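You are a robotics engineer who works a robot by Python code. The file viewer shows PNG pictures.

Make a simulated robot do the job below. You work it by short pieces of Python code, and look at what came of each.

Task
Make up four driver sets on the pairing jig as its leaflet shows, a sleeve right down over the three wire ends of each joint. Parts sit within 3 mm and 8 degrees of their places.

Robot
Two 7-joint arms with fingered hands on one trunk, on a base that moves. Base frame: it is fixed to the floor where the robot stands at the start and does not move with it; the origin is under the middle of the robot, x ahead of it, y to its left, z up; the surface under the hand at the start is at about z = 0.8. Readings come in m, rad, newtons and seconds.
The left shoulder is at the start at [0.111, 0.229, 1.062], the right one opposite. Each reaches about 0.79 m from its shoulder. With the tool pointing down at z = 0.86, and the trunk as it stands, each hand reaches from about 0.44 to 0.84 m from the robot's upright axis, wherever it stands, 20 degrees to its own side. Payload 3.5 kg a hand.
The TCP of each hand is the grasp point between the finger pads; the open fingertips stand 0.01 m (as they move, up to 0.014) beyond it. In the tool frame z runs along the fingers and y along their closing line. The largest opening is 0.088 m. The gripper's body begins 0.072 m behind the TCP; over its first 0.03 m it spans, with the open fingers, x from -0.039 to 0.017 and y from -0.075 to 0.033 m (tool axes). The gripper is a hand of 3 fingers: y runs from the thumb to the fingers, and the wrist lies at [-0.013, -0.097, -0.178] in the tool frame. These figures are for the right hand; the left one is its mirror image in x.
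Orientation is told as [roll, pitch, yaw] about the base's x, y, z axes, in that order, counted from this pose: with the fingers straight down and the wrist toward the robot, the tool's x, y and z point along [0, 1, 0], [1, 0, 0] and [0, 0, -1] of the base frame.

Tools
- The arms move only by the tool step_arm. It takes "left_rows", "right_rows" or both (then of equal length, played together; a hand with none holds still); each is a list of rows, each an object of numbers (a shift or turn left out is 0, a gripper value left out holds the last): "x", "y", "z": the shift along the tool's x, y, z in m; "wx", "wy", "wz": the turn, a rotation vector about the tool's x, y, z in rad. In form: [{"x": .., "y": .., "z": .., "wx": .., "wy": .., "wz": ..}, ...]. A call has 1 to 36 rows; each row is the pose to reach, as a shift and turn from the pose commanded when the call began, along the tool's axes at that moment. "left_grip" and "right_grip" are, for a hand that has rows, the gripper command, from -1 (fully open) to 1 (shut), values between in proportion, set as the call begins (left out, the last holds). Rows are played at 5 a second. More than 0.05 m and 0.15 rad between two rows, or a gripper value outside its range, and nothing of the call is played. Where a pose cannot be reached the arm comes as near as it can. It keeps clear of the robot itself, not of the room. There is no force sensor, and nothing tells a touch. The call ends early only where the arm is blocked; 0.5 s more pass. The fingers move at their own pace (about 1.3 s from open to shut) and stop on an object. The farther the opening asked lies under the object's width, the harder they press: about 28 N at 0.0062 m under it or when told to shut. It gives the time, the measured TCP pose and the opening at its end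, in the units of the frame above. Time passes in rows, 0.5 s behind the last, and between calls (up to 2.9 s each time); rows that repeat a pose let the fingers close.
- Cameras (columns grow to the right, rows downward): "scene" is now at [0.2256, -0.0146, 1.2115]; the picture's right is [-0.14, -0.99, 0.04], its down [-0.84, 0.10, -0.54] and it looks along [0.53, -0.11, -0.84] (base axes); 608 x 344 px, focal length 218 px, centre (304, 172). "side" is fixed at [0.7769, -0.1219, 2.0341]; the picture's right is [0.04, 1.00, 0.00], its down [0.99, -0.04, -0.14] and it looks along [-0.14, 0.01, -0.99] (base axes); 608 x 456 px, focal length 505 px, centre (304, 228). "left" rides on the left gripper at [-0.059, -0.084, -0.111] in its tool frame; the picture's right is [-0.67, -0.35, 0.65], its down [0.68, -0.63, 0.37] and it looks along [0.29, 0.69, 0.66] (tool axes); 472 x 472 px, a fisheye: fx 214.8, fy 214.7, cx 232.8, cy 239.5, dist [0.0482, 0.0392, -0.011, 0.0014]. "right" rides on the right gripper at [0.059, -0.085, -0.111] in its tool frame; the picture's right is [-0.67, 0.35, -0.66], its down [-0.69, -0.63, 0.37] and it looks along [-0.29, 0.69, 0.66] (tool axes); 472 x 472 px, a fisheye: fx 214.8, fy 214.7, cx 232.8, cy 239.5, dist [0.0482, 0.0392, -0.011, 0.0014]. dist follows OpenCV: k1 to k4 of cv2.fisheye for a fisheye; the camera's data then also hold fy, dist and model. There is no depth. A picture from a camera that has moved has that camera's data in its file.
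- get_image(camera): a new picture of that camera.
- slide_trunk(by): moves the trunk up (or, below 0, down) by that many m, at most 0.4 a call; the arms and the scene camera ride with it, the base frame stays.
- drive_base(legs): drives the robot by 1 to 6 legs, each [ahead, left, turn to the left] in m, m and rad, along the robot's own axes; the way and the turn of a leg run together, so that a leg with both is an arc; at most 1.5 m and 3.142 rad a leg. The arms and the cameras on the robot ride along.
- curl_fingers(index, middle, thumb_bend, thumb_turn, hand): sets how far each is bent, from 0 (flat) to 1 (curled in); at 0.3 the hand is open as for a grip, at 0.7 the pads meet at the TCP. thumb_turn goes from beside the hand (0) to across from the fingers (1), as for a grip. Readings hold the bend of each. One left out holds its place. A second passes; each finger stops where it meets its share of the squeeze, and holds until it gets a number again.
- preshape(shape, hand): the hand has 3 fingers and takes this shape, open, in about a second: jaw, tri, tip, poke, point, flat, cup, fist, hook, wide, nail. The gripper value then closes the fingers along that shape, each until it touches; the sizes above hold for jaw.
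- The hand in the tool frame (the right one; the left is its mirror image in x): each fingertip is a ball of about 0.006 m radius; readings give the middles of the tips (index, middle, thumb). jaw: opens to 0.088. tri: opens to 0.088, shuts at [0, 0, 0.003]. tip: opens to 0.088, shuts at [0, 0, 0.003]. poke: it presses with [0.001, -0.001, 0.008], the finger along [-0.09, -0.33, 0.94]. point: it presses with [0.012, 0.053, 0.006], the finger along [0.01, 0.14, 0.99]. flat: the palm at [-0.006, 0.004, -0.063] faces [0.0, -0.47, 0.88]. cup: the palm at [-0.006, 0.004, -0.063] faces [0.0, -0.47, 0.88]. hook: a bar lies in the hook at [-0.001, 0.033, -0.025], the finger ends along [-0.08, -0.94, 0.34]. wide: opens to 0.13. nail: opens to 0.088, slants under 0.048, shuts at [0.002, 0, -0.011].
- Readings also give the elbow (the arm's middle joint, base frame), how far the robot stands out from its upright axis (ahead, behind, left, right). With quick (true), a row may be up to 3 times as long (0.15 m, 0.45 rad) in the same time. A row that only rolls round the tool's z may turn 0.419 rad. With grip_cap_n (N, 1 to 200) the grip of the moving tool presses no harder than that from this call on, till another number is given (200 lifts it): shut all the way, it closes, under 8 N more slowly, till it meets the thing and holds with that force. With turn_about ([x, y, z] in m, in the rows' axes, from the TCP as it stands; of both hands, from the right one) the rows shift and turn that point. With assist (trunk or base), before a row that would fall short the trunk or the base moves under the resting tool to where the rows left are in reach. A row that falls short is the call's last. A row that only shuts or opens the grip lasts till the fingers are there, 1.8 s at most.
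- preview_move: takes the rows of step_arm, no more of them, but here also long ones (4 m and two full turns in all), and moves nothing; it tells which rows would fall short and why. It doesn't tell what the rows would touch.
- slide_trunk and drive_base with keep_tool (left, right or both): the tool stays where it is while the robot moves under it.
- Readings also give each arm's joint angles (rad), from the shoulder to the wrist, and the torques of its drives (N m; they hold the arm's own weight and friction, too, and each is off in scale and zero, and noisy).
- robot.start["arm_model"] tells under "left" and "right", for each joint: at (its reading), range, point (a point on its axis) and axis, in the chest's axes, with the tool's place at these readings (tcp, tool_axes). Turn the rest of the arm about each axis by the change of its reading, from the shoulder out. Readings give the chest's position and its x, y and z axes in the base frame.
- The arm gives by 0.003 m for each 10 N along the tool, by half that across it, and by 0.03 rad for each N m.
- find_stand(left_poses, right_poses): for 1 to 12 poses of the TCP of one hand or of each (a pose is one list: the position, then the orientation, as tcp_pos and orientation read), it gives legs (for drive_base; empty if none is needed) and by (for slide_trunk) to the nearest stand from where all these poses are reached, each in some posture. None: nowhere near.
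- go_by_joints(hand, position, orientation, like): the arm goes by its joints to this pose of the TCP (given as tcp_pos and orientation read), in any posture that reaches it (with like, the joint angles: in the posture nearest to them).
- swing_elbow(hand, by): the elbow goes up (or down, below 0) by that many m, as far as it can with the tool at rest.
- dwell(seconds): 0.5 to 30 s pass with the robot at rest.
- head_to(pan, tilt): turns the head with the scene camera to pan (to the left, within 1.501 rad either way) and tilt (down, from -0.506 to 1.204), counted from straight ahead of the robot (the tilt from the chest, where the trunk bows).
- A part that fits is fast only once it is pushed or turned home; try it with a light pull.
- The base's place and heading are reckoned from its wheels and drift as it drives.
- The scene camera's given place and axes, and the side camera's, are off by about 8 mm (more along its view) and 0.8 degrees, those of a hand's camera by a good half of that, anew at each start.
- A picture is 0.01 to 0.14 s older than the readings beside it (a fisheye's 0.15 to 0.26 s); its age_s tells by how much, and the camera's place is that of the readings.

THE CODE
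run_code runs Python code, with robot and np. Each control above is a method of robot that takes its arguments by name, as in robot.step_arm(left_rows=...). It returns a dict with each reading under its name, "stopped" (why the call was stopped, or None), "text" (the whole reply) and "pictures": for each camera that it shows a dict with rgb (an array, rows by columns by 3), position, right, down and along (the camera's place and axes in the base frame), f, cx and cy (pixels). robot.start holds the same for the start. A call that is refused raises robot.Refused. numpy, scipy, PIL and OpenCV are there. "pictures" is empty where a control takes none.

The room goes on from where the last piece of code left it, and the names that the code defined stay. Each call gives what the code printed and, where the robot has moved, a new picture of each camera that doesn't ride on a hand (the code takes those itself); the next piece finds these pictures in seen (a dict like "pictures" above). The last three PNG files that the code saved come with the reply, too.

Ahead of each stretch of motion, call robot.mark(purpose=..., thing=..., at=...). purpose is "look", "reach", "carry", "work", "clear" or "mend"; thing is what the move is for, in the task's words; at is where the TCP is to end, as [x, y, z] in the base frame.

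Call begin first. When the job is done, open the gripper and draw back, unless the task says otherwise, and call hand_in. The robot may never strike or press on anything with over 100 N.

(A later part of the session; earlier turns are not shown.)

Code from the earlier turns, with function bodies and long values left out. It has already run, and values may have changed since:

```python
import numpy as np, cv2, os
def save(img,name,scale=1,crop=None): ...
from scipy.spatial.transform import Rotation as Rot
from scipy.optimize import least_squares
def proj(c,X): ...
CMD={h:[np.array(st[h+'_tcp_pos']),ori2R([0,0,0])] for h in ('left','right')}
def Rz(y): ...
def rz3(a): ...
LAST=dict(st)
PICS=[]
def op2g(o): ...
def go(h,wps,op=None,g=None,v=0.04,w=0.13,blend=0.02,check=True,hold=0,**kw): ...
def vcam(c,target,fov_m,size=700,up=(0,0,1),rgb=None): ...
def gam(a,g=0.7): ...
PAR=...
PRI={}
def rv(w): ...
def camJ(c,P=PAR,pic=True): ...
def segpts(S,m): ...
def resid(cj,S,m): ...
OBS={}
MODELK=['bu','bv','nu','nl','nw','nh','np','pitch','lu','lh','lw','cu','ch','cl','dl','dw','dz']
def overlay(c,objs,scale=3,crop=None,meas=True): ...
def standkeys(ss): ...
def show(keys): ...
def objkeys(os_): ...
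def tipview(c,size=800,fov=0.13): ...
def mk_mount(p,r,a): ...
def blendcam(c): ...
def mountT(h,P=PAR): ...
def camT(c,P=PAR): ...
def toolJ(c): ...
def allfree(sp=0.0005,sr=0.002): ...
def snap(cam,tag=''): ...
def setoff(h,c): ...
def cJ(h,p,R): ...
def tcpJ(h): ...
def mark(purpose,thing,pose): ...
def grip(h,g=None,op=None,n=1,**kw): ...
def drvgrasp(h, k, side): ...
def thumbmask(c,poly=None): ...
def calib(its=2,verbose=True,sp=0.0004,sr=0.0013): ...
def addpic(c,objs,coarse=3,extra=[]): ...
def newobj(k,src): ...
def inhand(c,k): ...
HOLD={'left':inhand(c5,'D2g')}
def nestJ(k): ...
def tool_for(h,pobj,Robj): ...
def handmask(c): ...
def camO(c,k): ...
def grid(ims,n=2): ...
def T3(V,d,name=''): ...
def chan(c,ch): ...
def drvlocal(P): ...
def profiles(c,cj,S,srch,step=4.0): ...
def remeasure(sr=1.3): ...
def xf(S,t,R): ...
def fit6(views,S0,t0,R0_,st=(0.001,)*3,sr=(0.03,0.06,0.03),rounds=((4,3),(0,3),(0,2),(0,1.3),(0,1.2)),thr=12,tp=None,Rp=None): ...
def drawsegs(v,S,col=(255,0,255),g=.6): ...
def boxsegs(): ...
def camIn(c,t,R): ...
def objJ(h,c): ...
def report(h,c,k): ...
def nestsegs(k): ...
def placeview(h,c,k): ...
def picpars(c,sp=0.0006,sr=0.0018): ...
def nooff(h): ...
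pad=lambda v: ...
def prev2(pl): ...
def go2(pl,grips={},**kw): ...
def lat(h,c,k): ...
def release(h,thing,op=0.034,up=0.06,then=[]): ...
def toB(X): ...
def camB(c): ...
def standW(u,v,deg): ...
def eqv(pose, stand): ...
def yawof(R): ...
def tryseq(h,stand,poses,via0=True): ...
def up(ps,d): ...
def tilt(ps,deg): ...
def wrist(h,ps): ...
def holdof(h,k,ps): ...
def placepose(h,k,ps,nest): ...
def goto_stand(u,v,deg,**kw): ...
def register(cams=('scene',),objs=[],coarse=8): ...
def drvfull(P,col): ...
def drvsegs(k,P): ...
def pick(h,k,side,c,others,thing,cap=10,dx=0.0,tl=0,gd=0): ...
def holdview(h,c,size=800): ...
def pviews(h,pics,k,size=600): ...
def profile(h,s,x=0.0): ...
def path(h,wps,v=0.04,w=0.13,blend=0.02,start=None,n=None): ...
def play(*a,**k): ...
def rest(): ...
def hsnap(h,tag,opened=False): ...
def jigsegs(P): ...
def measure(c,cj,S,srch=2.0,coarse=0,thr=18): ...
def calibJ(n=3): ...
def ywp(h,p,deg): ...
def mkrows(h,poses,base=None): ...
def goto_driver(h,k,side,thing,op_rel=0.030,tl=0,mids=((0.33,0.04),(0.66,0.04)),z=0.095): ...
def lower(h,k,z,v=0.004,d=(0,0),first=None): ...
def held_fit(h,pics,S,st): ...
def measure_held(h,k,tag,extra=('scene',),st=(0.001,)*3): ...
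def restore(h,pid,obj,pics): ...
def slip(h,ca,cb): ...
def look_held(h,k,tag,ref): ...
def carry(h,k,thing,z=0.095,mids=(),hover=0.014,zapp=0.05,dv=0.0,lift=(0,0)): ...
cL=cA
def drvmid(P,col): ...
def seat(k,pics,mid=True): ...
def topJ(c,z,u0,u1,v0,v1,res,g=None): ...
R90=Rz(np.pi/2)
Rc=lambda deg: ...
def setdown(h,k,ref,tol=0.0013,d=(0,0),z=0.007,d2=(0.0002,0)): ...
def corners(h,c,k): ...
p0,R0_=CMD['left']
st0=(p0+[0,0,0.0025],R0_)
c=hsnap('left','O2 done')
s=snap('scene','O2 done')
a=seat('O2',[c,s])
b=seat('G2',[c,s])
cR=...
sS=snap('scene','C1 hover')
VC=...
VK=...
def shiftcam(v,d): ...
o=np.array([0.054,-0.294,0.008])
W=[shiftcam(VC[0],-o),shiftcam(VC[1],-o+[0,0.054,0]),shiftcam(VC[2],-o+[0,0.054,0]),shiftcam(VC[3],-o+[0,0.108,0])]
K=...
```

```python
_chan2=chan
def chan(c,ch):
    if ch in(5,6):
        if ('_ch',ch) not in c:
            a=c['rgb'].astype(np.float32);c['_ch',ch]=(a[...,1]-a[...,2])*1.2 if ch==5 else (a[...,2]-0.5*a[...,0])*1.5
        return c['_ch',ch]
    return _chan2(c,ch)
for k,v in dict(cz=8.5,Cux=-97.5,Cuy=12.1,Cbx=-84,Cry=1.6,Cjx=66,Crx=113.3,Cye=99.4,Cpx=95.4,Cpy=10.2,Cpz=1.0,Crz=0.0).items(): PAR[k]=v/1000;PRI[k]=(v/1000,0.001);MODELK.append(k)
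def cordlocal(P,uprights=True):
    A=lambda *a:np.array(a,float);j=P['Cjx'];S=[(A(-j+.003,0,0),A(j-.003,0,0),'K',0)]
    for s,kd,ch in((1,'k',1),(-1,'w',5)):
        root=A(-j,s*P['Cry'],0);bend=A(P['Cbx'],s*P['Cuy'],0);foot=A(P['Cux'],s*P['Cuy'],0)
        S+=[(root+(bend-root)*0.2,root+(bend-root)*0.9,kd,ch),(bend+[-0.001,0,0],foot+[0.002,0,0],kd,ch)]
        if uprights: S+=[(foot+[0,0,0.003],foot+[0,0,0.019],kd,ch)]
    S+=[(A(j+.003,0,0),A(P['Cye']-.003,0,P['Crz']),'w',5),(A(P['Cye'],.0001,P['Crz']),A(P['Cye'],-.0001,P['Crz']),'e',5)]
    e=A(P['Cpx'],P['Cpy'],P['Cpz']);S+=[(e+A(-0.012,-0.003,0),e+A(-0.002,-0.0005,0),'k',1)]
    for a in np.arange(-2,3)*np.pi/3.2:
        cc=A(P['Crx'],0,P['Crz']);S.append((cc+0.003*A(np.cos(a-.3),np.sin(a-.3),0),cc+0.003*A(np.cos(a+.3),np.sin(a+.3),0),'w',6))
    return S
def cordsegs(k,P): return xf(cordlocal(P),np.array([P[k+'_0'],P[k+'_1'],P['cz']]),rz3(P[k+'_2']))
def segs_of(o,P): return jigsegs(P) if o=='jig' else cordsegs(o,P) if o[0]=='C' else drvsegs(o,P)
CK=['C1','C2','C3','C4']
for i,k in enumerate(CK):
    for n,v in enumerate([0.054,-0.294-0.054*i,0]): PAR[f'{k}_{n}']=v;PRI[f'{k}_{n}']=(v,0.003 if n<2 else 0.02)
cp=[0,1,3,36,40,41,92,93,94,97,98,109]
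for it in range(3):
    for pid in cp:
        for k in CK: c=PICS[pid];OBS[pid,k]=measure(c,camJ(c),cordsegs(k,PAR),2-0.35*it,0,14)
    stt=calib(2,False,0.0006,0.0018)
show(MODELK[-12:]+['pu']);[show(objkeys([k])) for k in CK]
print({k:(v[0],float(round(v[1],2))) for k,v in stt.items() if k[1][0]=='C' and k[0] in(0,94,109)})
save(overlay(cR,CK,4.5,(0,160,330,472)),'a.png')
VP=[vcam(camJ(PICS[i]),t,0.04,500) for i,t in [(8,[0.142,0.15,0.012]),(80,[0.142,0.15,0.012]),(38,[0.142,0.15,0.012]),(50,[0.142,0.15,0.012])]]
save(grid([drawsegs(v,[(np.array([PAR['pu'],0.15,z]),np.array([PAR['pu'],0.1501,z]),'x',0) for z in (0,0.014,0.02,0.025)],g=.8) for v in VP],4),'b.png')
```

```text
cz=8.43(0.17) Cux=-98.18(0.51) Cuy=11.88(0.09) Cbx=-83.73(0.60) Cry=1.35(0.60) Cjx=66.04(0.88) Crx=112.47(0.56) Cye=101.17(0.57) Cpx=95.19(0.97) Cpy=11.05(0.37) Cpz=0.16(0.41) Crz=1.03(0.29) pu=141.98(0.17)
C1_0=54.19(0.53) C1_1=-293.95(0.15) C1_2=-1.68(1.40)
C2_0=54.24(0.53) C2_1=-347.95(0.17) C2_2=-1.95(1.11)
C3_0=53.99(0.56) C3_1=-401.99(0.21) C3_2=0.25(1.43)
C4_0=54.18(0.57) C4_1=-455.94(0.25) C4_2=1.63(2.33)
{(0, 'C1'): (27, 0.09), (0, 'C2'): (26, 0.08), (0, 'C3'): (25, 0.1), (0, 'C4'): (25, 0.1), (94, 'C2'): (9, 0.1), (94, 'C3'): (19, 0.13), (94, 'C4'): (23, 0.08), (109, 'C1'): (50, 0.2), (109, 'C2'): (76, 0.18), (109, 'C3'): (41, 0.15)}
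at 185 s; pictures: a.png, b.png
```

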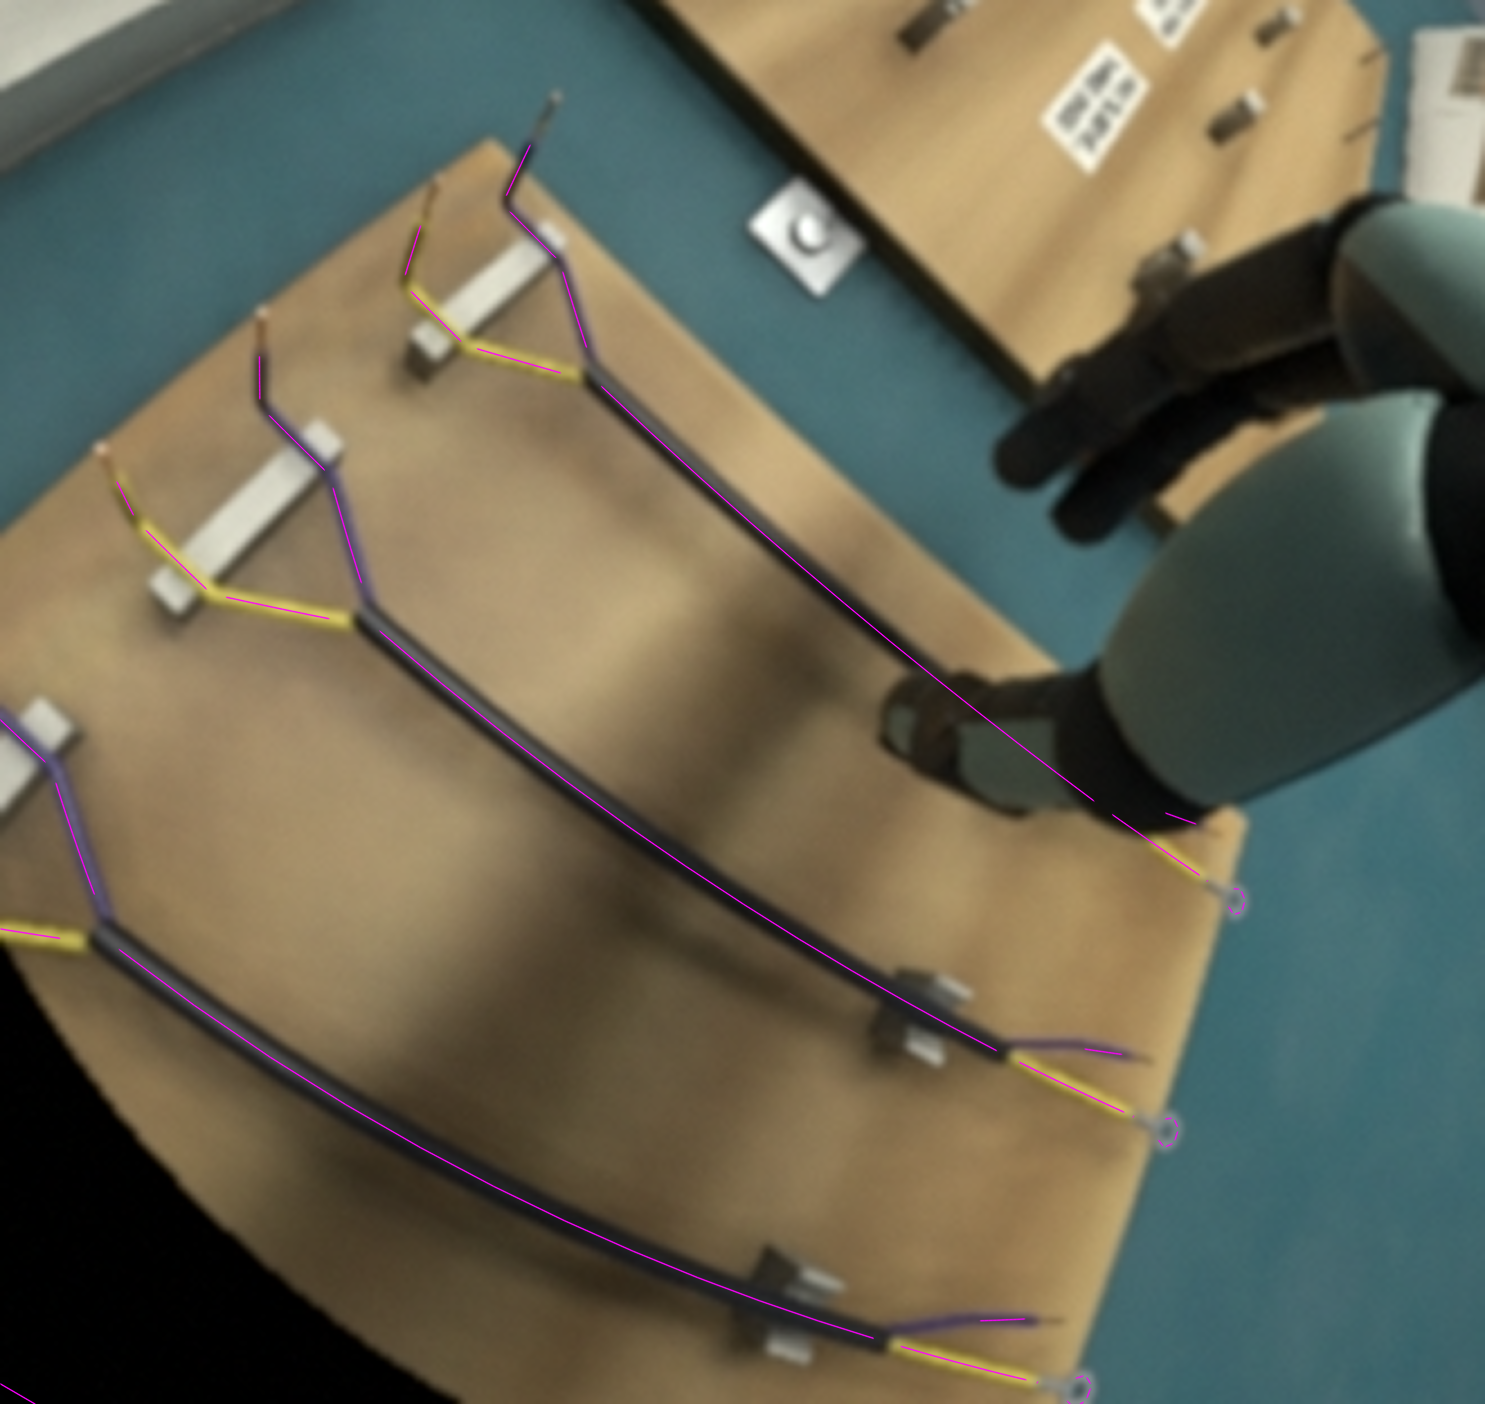

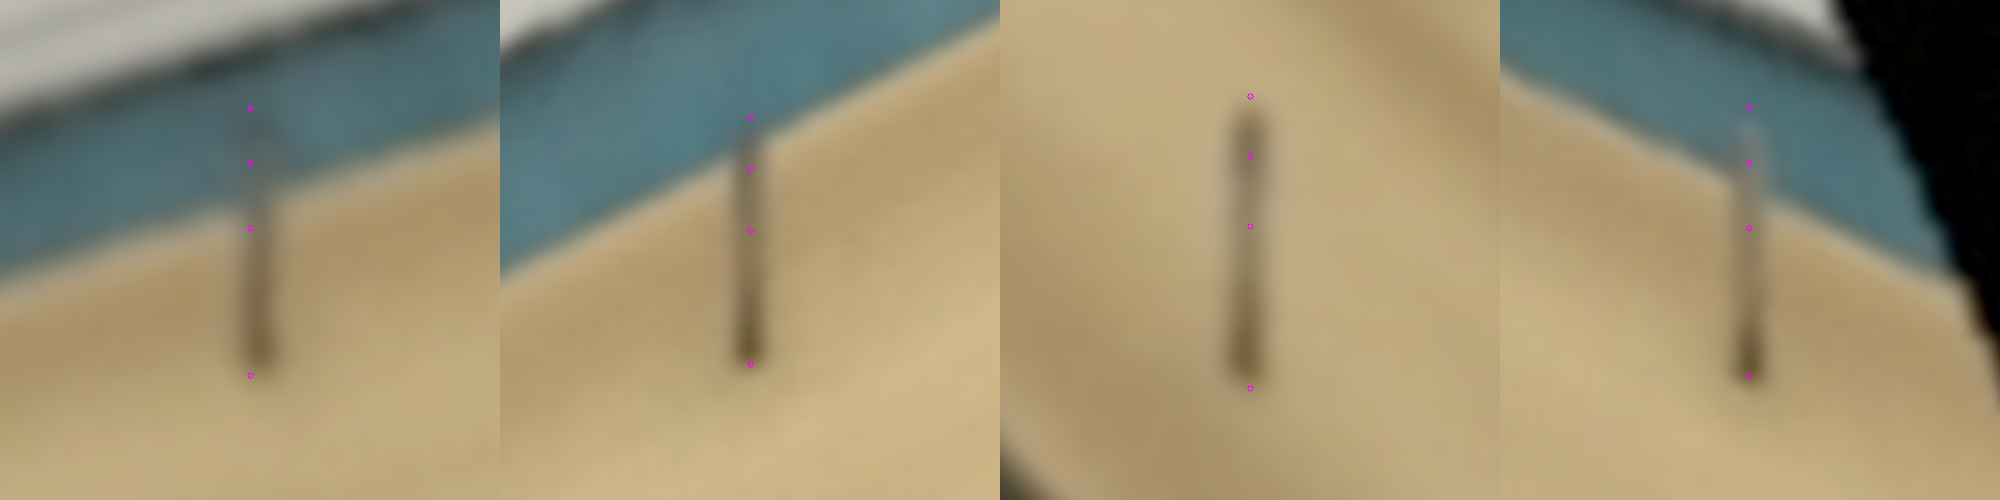

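```python
def cordgrasp(k):
    R=Rz(PAR[k+'_2']+np.pi/2);return np.array([PAR[k+'_0'],PAR[k+'_1'],PAR['cz']])-R@np.array([-0.001,-0.001,0.003]),R
CORDPOLY=[(150,-200),(500,-200),(500,0),(490,150),(450,255),(395,328),(400,400),(425,440),(420,490),(375,520),(300,500),(230,450),(210,380),(175,320)]
def csnap(tag):
    rest();c=snap('right',tag);handmask(c);thumbmask(c,CORDPOLY);return c
def cordview(c,S,size=(1500,620)):
    ct=camT(c);v=vcam(ct,[0.0,0,0.0],0.5,size,up=(0,0.5,-1));return drawsegs(v,S,g=.65)
def rawover(c,cam,S,scale=3.2,crop=(0,110,400,430)):
    x0,y0,x1,y1=crop;im=cv2.resize(gam(c['rgb'],.75)[y0:y1,x0:x1],None,fx=scale,fy=scale,interpolation=cv2.INTER_CUBIC)
    for a,b,kd,ch in S:
        uv=(proj(cam,a+(b-a)*np.linspace(0,1,12)[:,None])-[x0,y0])*scale-.5
        cv2.polylines(im,[np.round(uv*16).astype(np.int32)],False,(255,0,255),1,cv2.LINE_AA,4)
    return im
def pickcord(k,c,others):
    setoff('right',c);p,R=cordgrasp(k);G=cJ('right',p,R);mark('reach','cord',G)
    if not go('right',[cJ('right',p+[0,0,0.02],R),G],v=0.015,op=0.026): return
    grip('right',1,grip_cap_n=10);print(LAST['right_fingertips'])
    c2=csnap(k+' gripped');addpic(c2,['jig']+others,3);tp,tR=toolJ(c2);print('tool',tp,'want',p)
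    t0=tR.T@(np.array([PAR[k+'_0'],PAR[k+'_1'],PAR['cz']])-tp);R0_=tR.T@rz3(PAR[k+'_2'])
    HOLD['right']=fit6([(c2,camT(c2))],cordlocal(PAR),t0,R0_,st=(0.001,0.002,0.001),sr=(0.1,0.015,0.03),rounds=((3,4),(0,3),(0,2),(0,1.3),(0,1.2)))
    print('hold',HOLD['right'][0],Rot.from_matrix(HOLD['right'][1]).as_euler('xyz',degrees=True));setoff('right',c2);return c2
addpic(cR,['jig']+CK[:3],0)
cB=pickcord('C1',cR,['C2','C3'])
save(rawover(cB,camT(cB),xf(cordlocal(PAR),*HOLD['right'])),'a.png');save(tipview(cB,700,0.08),'b.png')
```

```text
109 C1 hover {'jig': (139, 0.13), 'C1': (47, 0.2), 'C2': (73, 0.18), 'C3': (40, 0.15)} [ 0.04  0.41  0.51 -1.52 -0.18  1.  ]
offset mm [ 0.1  1.6 -2.3] mrad [-1.7 -1.3  0.4]
right t 185.9 tcp [ 0.7141 -0.4523  0.8211] ori [ 0.002 -0.002  1.787] err mm [ 2.4 -2.3  1.7] rot mrad [3. 4. 0.] open 0.0262
right t 188.0 tcp [ 0.714  -0.4524  0.8212] ori [ 0.    -0.002  1.787] err mm [ 2.3 -2.4  1.8] rot mrad [4. 2. 0.] open 0.0005
[[0.0058, 0.0015, 0.0032], [-0.0093, -0.0004, 0.0028], [-0.0003, -0.0025, 0.0]]
112 C1 gripped {'jig': (140, 0.12), 'C2': (67, 0.17), 'C3': (9, 0.25)} [-0.45  0.19  0.35 -1.73  0.22  0.03]
tool [ 0.0552 -0.2942  0.0113] want [ 0.0532 -0.2929  0.0114]
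fit6 n 6 med 0.53 dx [  0.37  -1.65   0.25  -9.25  -8.51 -21.25] sig [ 0.93  0.61  0.81 93.69 10.3   8.23]
hold [ 0.0007 -0.0014  0.0026] [ 179.3863    0.5481 -178.6832]
offset mm [-2.1  2.3 -2.2] mrad [-3.1 -2.6 -1.4]
at 188 s; pictures: scene, side, a.png, b.png
```

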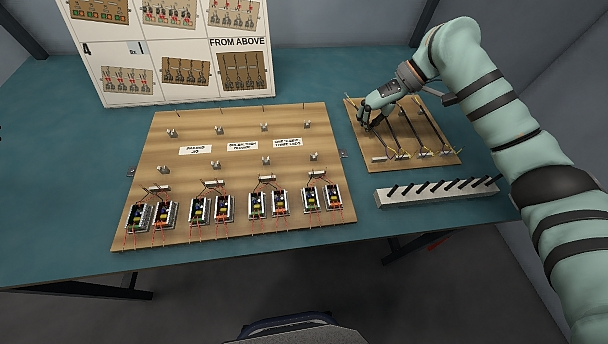

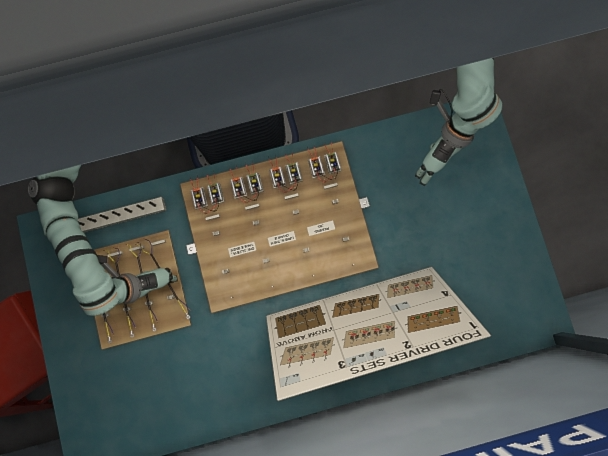

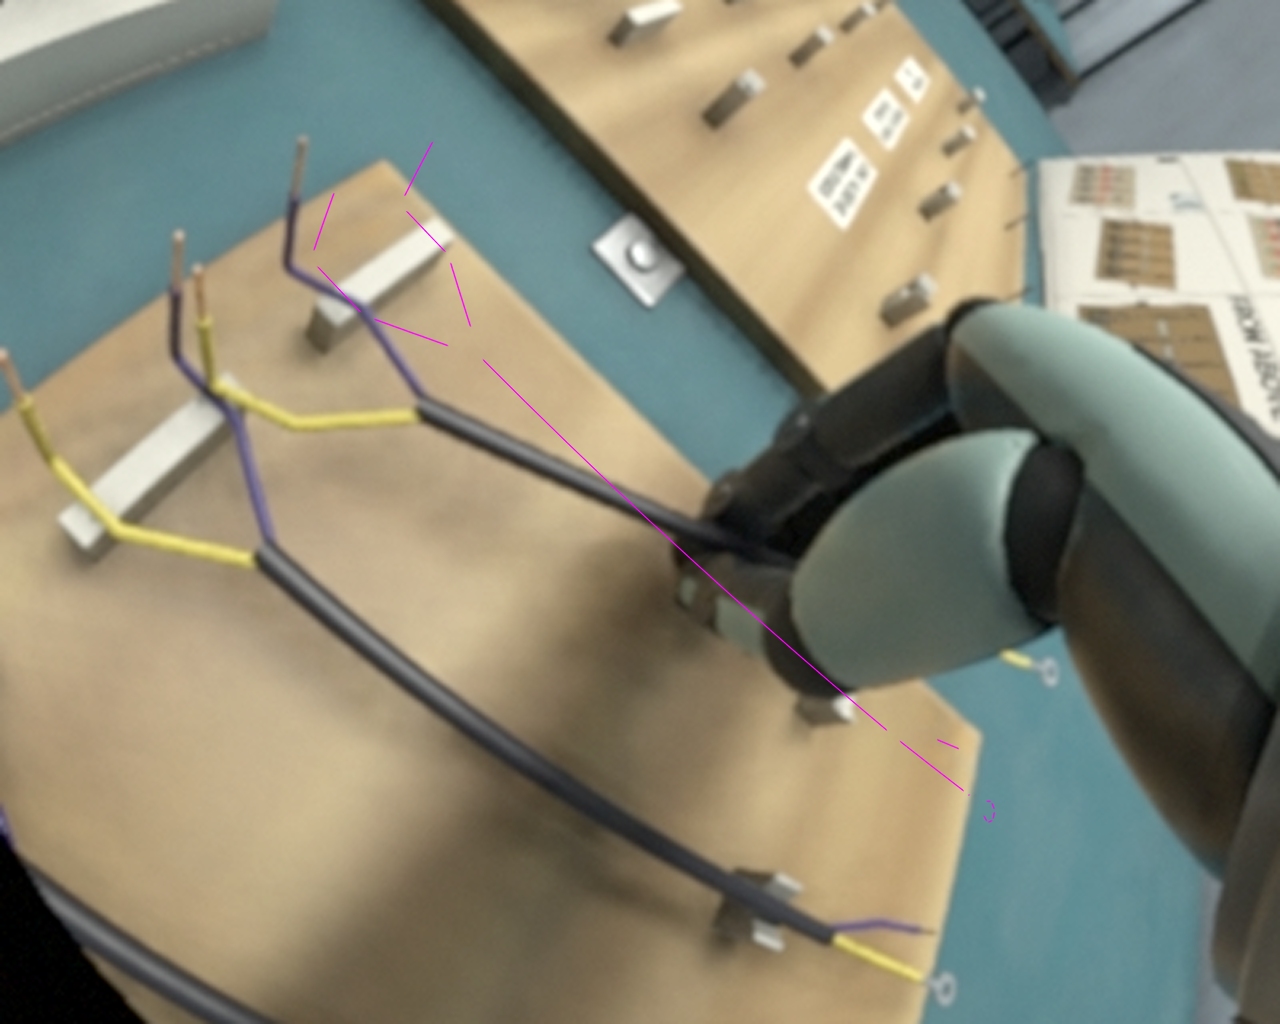

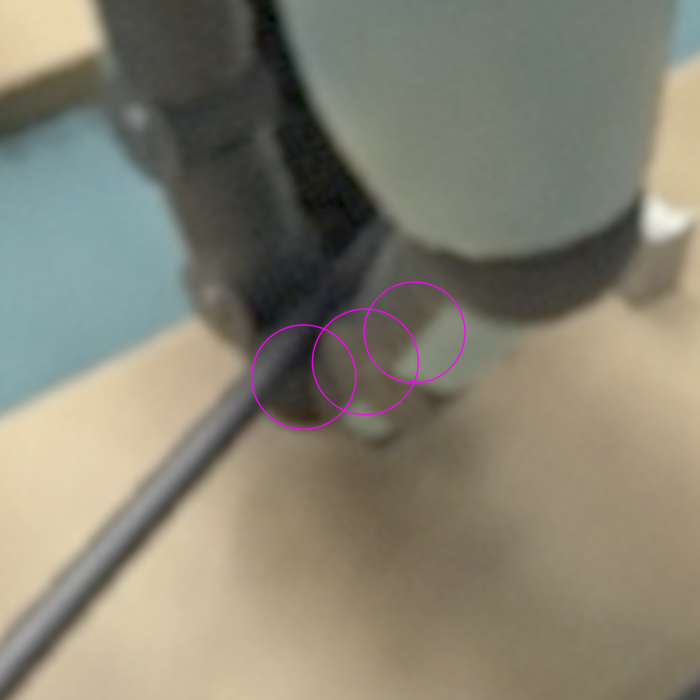

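```python
def cordpts(P=PAR):
    return dict(pt=[P['Cux'],P['Cuy'],0.0335],pf=[P['Cux'],P['Cuy'],0],yt=[P['Cux'],-P['Cuy'],0.0335],yf=[P['Cux'],-P['Cuy'],0],j=[-P['Cjx'],0,0],ring=[P['Crx'],0,P['Crz']],pb=[P['Cbx'],P['Cuy'],0],yb=[P['Cbx'],-P['Cuy'],0])
def pnp(cam,obs,t0,R0_):
    pts=cordpts();X=np.array([pts[k] for k in obs]);uv=np.array(list(obs.values()))
    f=lambda x:(proj(cam,t0+x[:3]+X@(R0_@rv(x[3:])).T)-uv).ravel()
    r=least_squares(f,np.zeros(6));print('pnp res',np.round(r.fun,1));return t0+r.x[:3],R0_@rv(r.x[3:])
ob={k:np.array(v)/3.2+[0,110] for k,v in dict(pt=(303,143),pf=(290,265),yt=(198,268),yf=(212,382),j=(420,408),ring=(1048,672),pb=(362,308),yb=(295,424)).items()}
H=pnp(camT(cB),ob,*HOLD['right'])
s=snap('scene','C1 bad');addpic(s,['jig'],2);l=hsnap('left','C1 bad');addpic(l,['jig'],2);tl=toolJ(cB)
HOLD['right']=fit6([(cB,camT(cB)),(s,camIn(s,*tl)),(l,camIn(l,*tl))],cordlocal(PAR),*H,st=(0.002,)*3,sr=(0.05,)*3,rounds=((0,2),(0,1.5),(0,1.2)))
def cordrep(c):
    t,R=HOLD['right'];print('in tool',np.round(t*1000,1),np.round(Rot.from_matrix(R).as_euler('xyz',degrees=True),1))
    p,R=objJ('right',c);print('in J',np.round(p*1000,1),np.round(Rot.from_matrix(R).as_euler('xyz',degrees=True),2),{k:np.round((p+R@np.array(v))*1000,1).tolist() for k,v in cordpts().items() if k in('pt','pf','yt','yf','ring')})
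cordrep(cB)
save(rawover(cB,camT(cB),xf(cordlocal(PAR),*HOLD['right'])),'a.png')
o=objJ('right',cB)
save(np.hstack([drawsegs(vcam(camJ(x),[0.04,-0.30,0.02],0.22,800),xf(cordlocal(PAR),*o)) for x in (s,l)]),'b.png');print(LAST['right_bend'])
```

```text
pnp res [-0.2 -0.9 -0.6  1.3 -0.1  0.4  0.9 -0.1  0.7  0.1 -0.3  0.3 -0.5 -0.3  0.1 -0.7]
113 C1 bad {'jig': (218, 0.07)} [-0.14  0.12  0.13 -0.23  0.16  0.53]
114 C1 bad {'jig': (188, 0.08)} [ 0.01 -0.4  -0.18  0.8   1.23  0.52]
fit6 n 88 med 0.21 dx [  0.16  -1.21   1.   -28.64  10.73  -1.67] sig [ 0.09  0.13  0.2  10.62  2.7   1.66]
in tool [ 1.8  0.1 -7.1] [-177.2    4.2  162.4]
in J [  53.5 -294.1   18.4] [ 2.94 -4.2  17.55] {'pt': [-45.3, -314.7, 45.2], 'pf': [-43.5, -312.3, 11.8], 'yt': [-38.1, -337.3, 44.0], 'yf': [-36.3, -334.9, 10.6], 'ring': [160.3, -260.3, 27.7]}
[0.71, 0.72, 0.68, 1.0]
at 188 s; pictures: a.png, b.png
```

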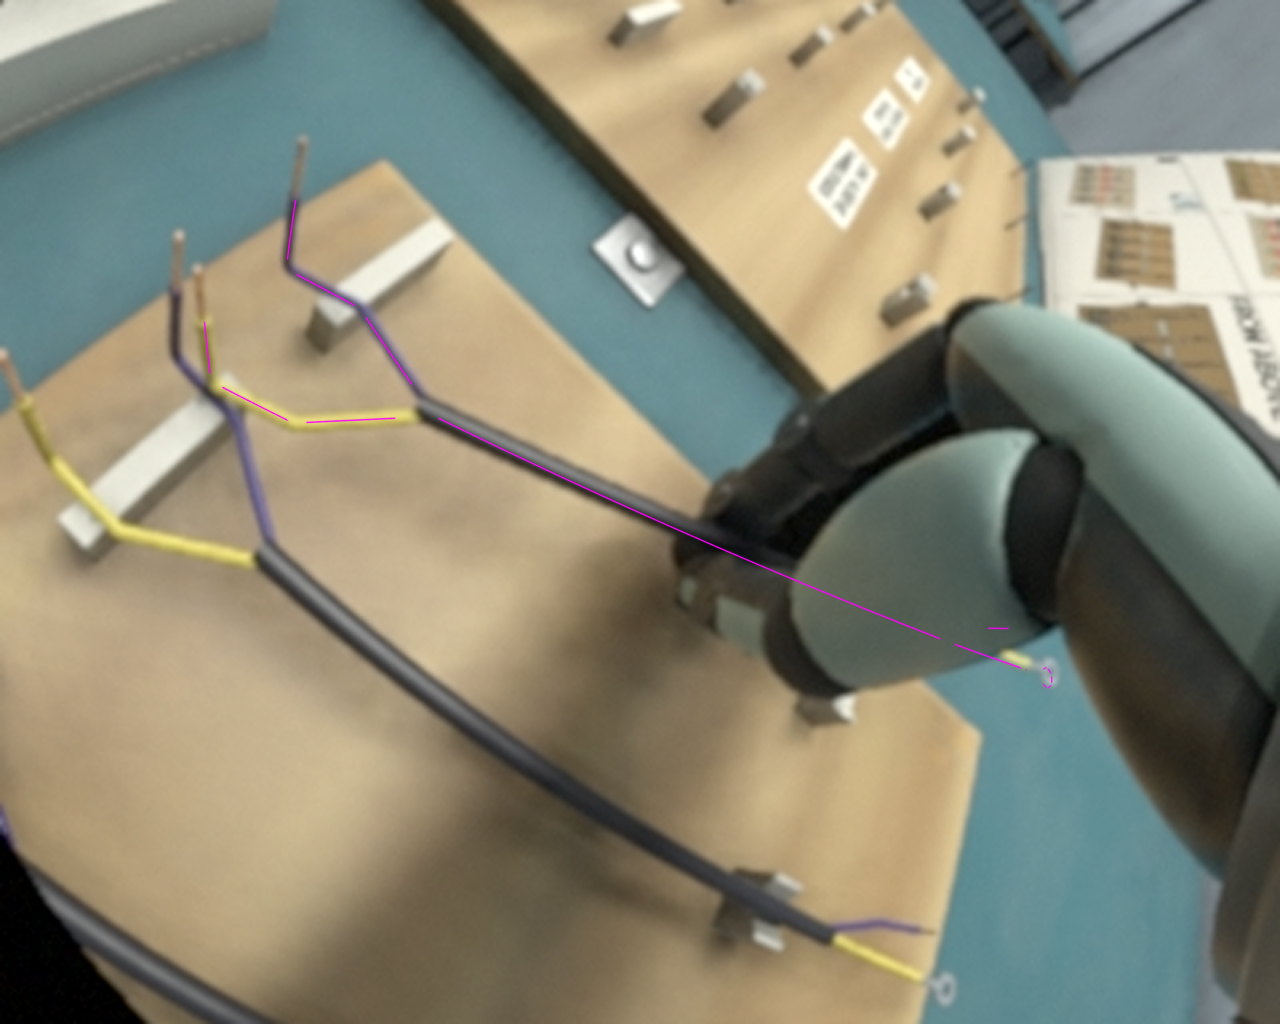

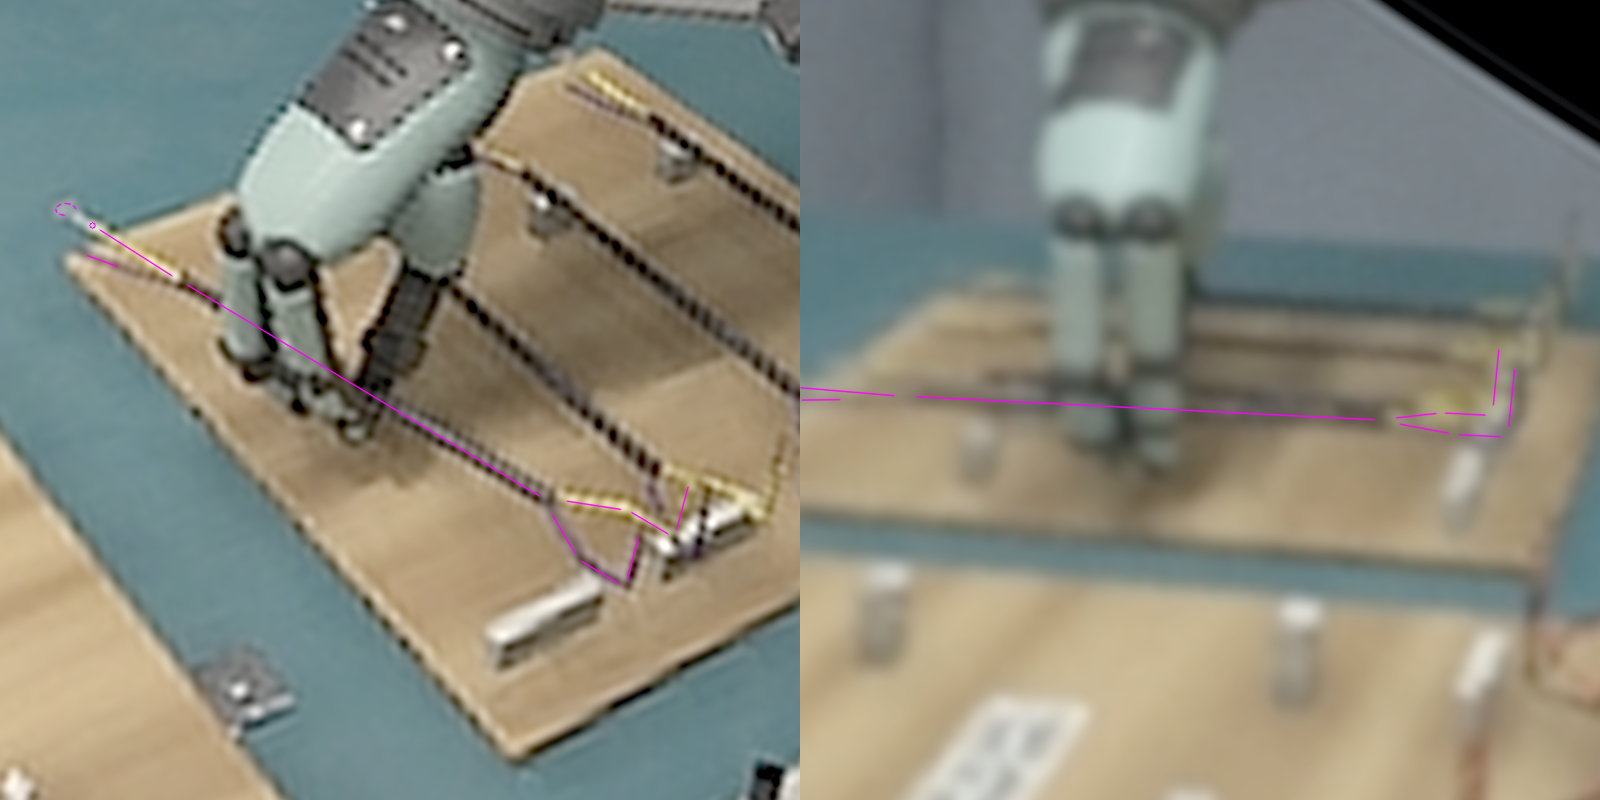

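```python
def cordfit(pics,st=(0.002,)*3,sr=(0.08,0.05,0.05),rounds=((4,4),(0,3),(0,2),(0,1.5),(0,1.2)),S=None):
    c=pics[0];tl=toolJ(c);S=S or cordlocal(PAR);H0=HOLD['right']
    a=fit6([(c,camT(c))],S,*H0,st=st,sr=sr,rounds=rounds)
    if len(pics)>1: a=fit6([(c,camT(c))]+[(s,camIn(s,*tl)) for s in pics[1:]],S,*a,tp=H0[0],Rp=H0[1],st=st,sr=sr,rounds=((0,2),(0,1.5),(0,1.2)))
    HOLD['right']=a;cordrep(c)
def clook(tag,others=[],left=True):
    c=csnap(tag);addpic(c,['jig']+others,3);s=snap('scene',tag);addpic(s,['jig'],2);out=[c,s]
    if left: l=hsnap('left',tag);addpic(l,['jig'],2);out.append(l)
    setoff('right',c);return out
W=up(CMD['right'],0.005);mark('mend','cord',W)
go('right',[W],v=0.002)
pc=clook('C1 lift',['C2']);cordfit(pc)
save(rawover(pc[0],camT(pc[0]),xf(cordlocal(PAR),*HOLD['right'])),'a.png');print(LAST['right_fingertips'])
```

```text
right t 189.7 tcp [ 0.7142 -0.4533  0.8249] ori [0.    0.    1.787] err mm [ 2.5 -3.3  0.5] rot mrad [2. 1. 0.] open 0.0004
115 C1 lift {'jig': (142, 0.1), 'C2': (66, 0.15)} [-1.01 -0.17  0.38 -0.67 -0.2   0.74]
116 C1 lift {'jig': (218, 0.07)} [-0.14  0.12  0.13 -0.25  0.15  0.55]
117 C1 lift {'jig': (188, 0.08)} [ 0.01 -0.38 -0.18  0.77  1.24  0.56]
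offset mm [-1.3  2.8 -1.2] mrad [-2.4 -1.7 -1.2]
fit6 n 51 med 0.22 dx [ -0.1    0.37  -0.9   17.42 -18.64 -10.8 ] sig [ 0.13  0.32  0.64 23.35  7.23  2.89]
fit6 n 88 med 0.23 dx [ -0.07   0.04  -0.28  -2.2  -12.77  -8.98] sig [ 0.09  0.13  0.19 10.49  2.63  1.65]
in tool [ 1.8  0.2 -6.8] [-177.2    4.9  163. ]
in J [  52.5 -294.3   22.1] [ 2.81 -4.93 16.99] {'pt': [-46.8, -314.0, 47.6], 'pf': [-44.6, -311.6, 14.2], 'yt': [-39.8, -336.6, 46.4], 'yf': [-37.5, -334.2, 13.1], 'ring': [159.6, -261.6, 32.8]}
[[0.0053, 0.0018, 0.0027], [-0.0093, -0.0004, 0.0028], [-0.0003, -0.0025, 0.0]]
at 190 s; pictures: scene, side, a.png
```

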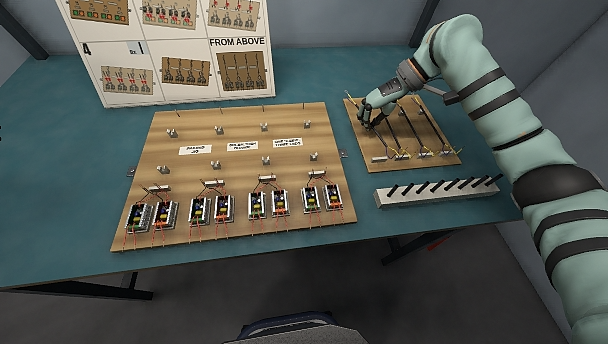

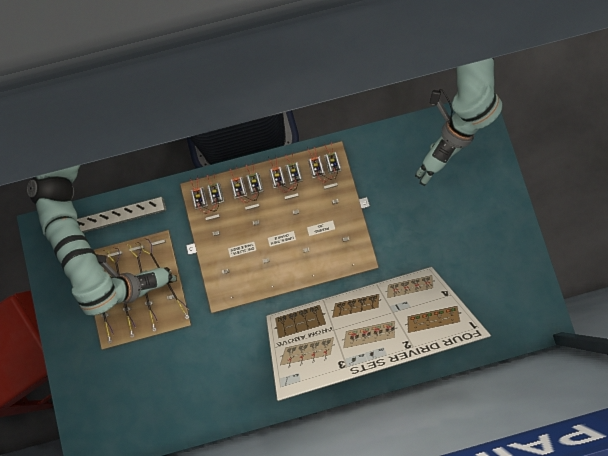

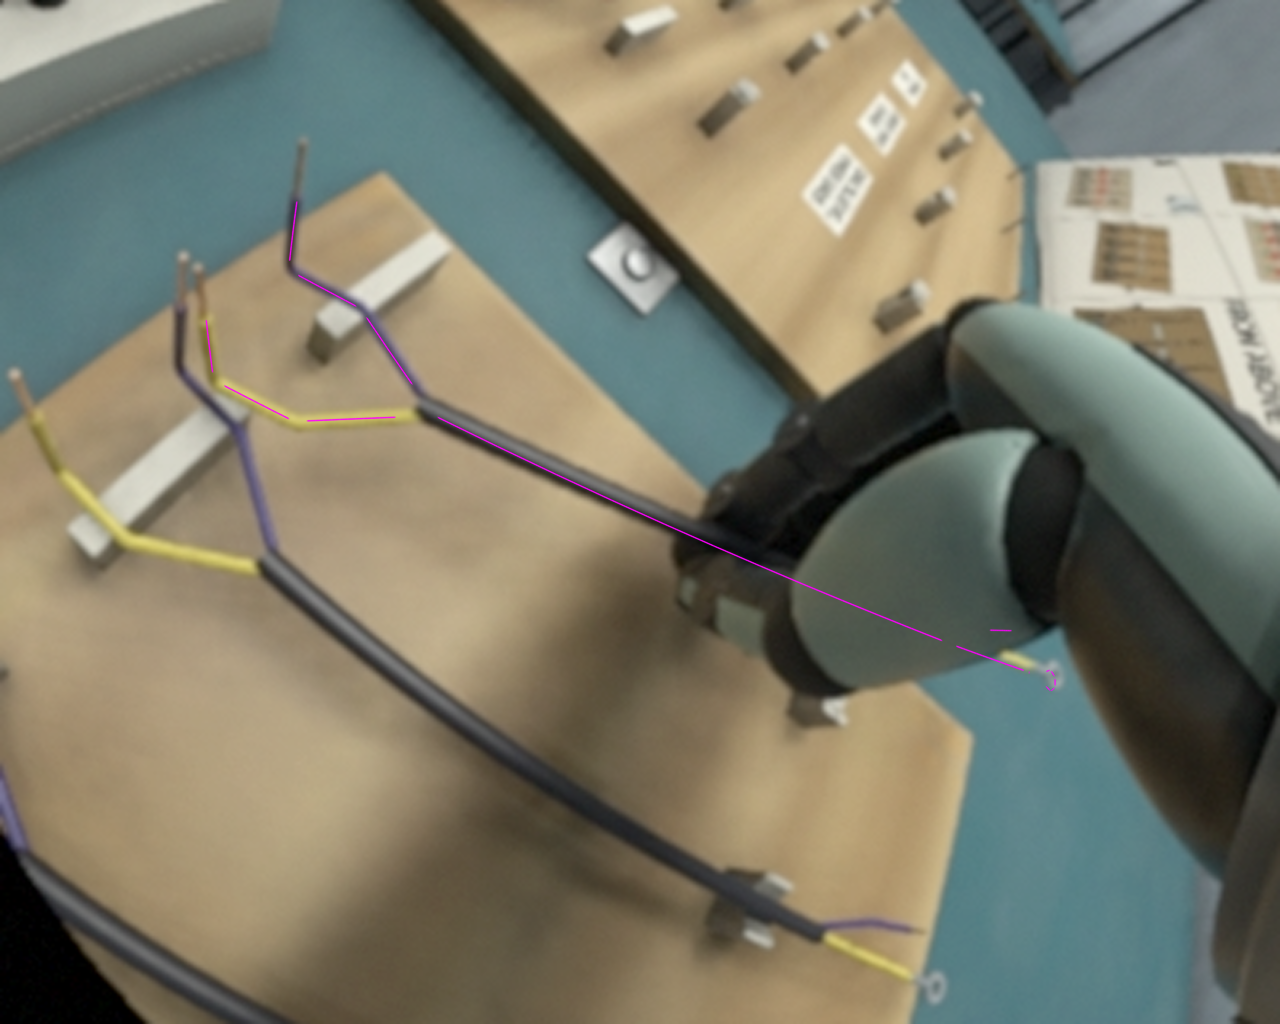

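```python
cr=snap('right','ctx');cl=snap('left','ctx');cs=snap('scene','ctx')
print(cr.keys())
save(cr['rgb'],'r.png',2);save(cl['rgb'],'l.png',2);save(cs['rgb'],'s.png',2)
print(LAST['right_fingertips'],LAST['right_opening'],LAST['right_bend'])
```

```text
dict_keys(['position', 'right', 'down', 'along', 'f', 'cx', 'cy', 'fy', 'dist', 'model', 'age_s', 'rgb', 'cam', 'stand', 'tag', 'id', 'state', 'given', '_R'])
[[0.0053, 0.0018, 0.0027], [-0.0093, -0.0004, 0.0028], [-0.0003, -0.0025, 0.0]] 0.0004 [0.71, 0.72, 0.68, 1.0]
at 190 s; pictures: r.png, l.png, s.png
```

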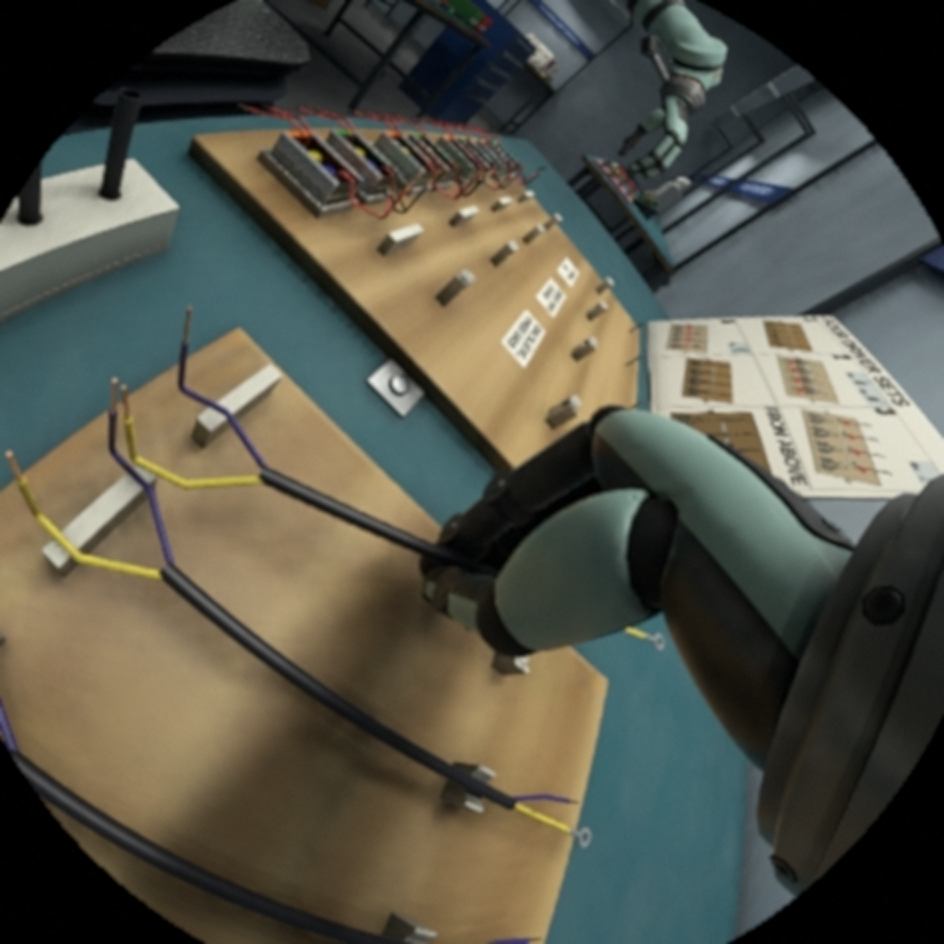

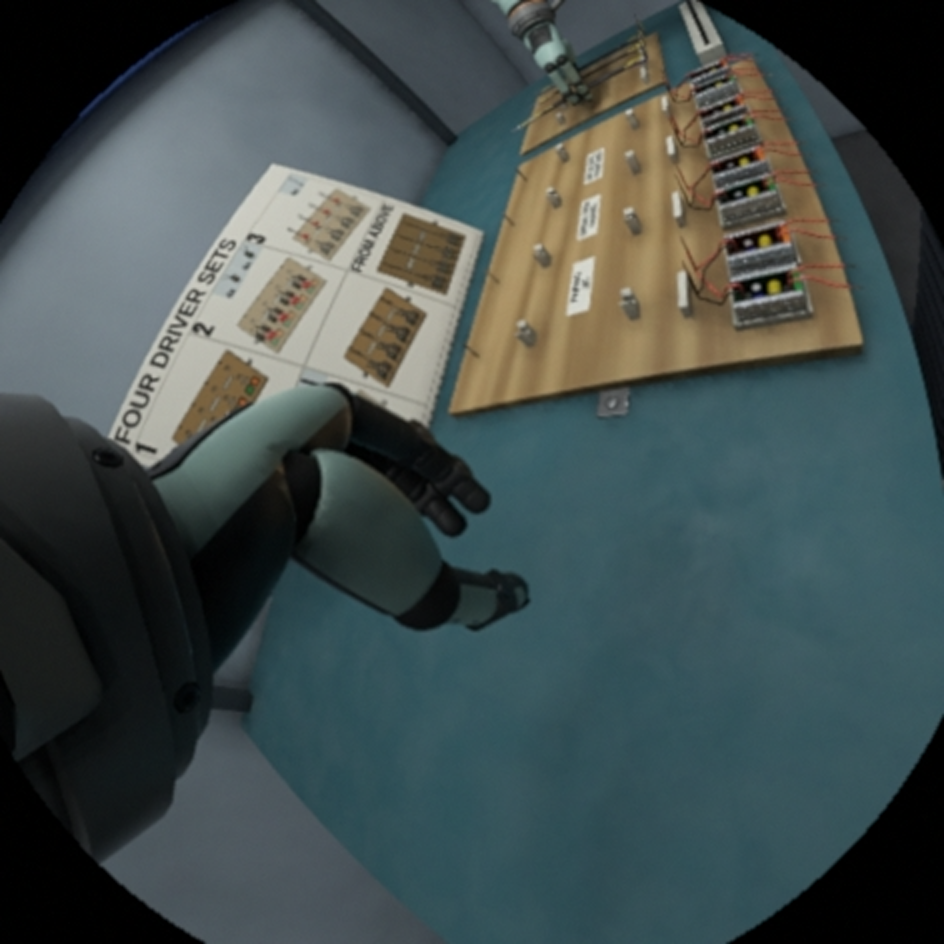

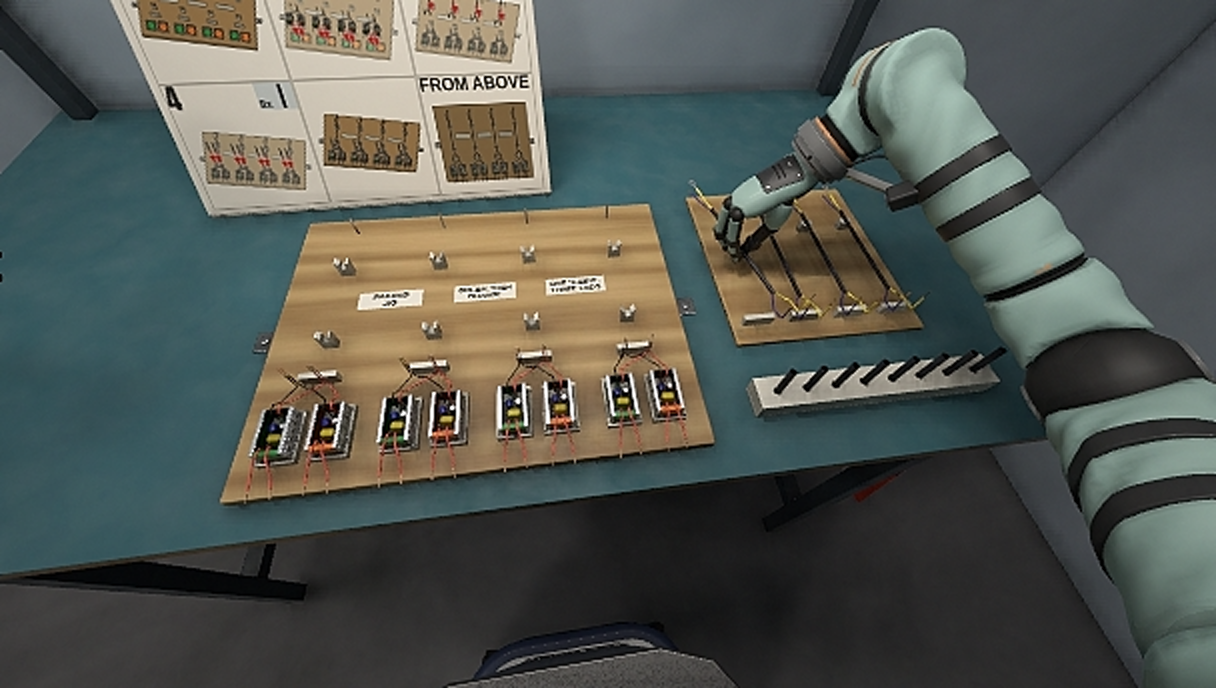

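```python
P1=cJ('right',*tool_for('right',[0.050,-0.285,0.066],rz3(np.radians(6))))
Pend=cJ('right',*tool_for('right',[0.0325,0.15,0.058],np.eye(3)))
mark('carry','cord',Pend)
go('right',[P1],v=0.012,w=0.05)
pics=clook('C1 lifted',left=False)
cordfit(pics)
save(rawover(pics[0],camT(pics[0]),xf(cordlocal(PAR),*HOLD['right'])),'r.png')
print(LAST['right_fingertips'])
```

```text
right t 191.6 tcp [ 0.7069 -0.4456  0.8681] ori [0.07  0.075 1.598] err mm [ 0.1 -3.3 -0.1] rot mrad [-1.  3.  3.] open 0.0004
121 C1 lifted {'jig': (167, 0.1)} [ 0.56 -0.07  0.54 -0.77  1.11  1.73]
122 C1 lifted {'jig': (218, 0.07)} [-0.16  0.08  0.14 -0.26  0.16  0.49]
offset mm [-0.8  3.5 -0.6] mrad [ 1.1 -4.6 -4.7]
fit6 n 44 med 0.2 dx [-0.16 -0.31 -1.05 13.5  -0.69 -4.64] sig [ 0.16  0.59  1.25 22.75 13.11  5.97]
fit6 n 67 med 0.22 dx [-0.14 -0.25 -1.06  3.81  7.95 -0.11] sig [ 0.09  0.14  0.25 10.6   3.44  1.91]
in tool [ 1.8 -0.1 -5.7] [-177.     4.5  163. ]
in J [  49.3 -285.9   64.4] [0.08 0.67 6.19] {'pt': [-49.2, -284.7, 99.1], 'pf': [-49.6, -284.7, 65.6], 'yt': [-46.7, -308.3, 99.0], 'yf': [-47.1, -308.3, 65.5], 'ring': [161.1, -273.8, 64.1]}
[[0.0053, 0.0018, 0.0027], [-0.0093, -0.0004, 0.0028], [-0.0003, -0.0025, 0.0]]
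at 192 s; pictures: scene, side, r.png
```

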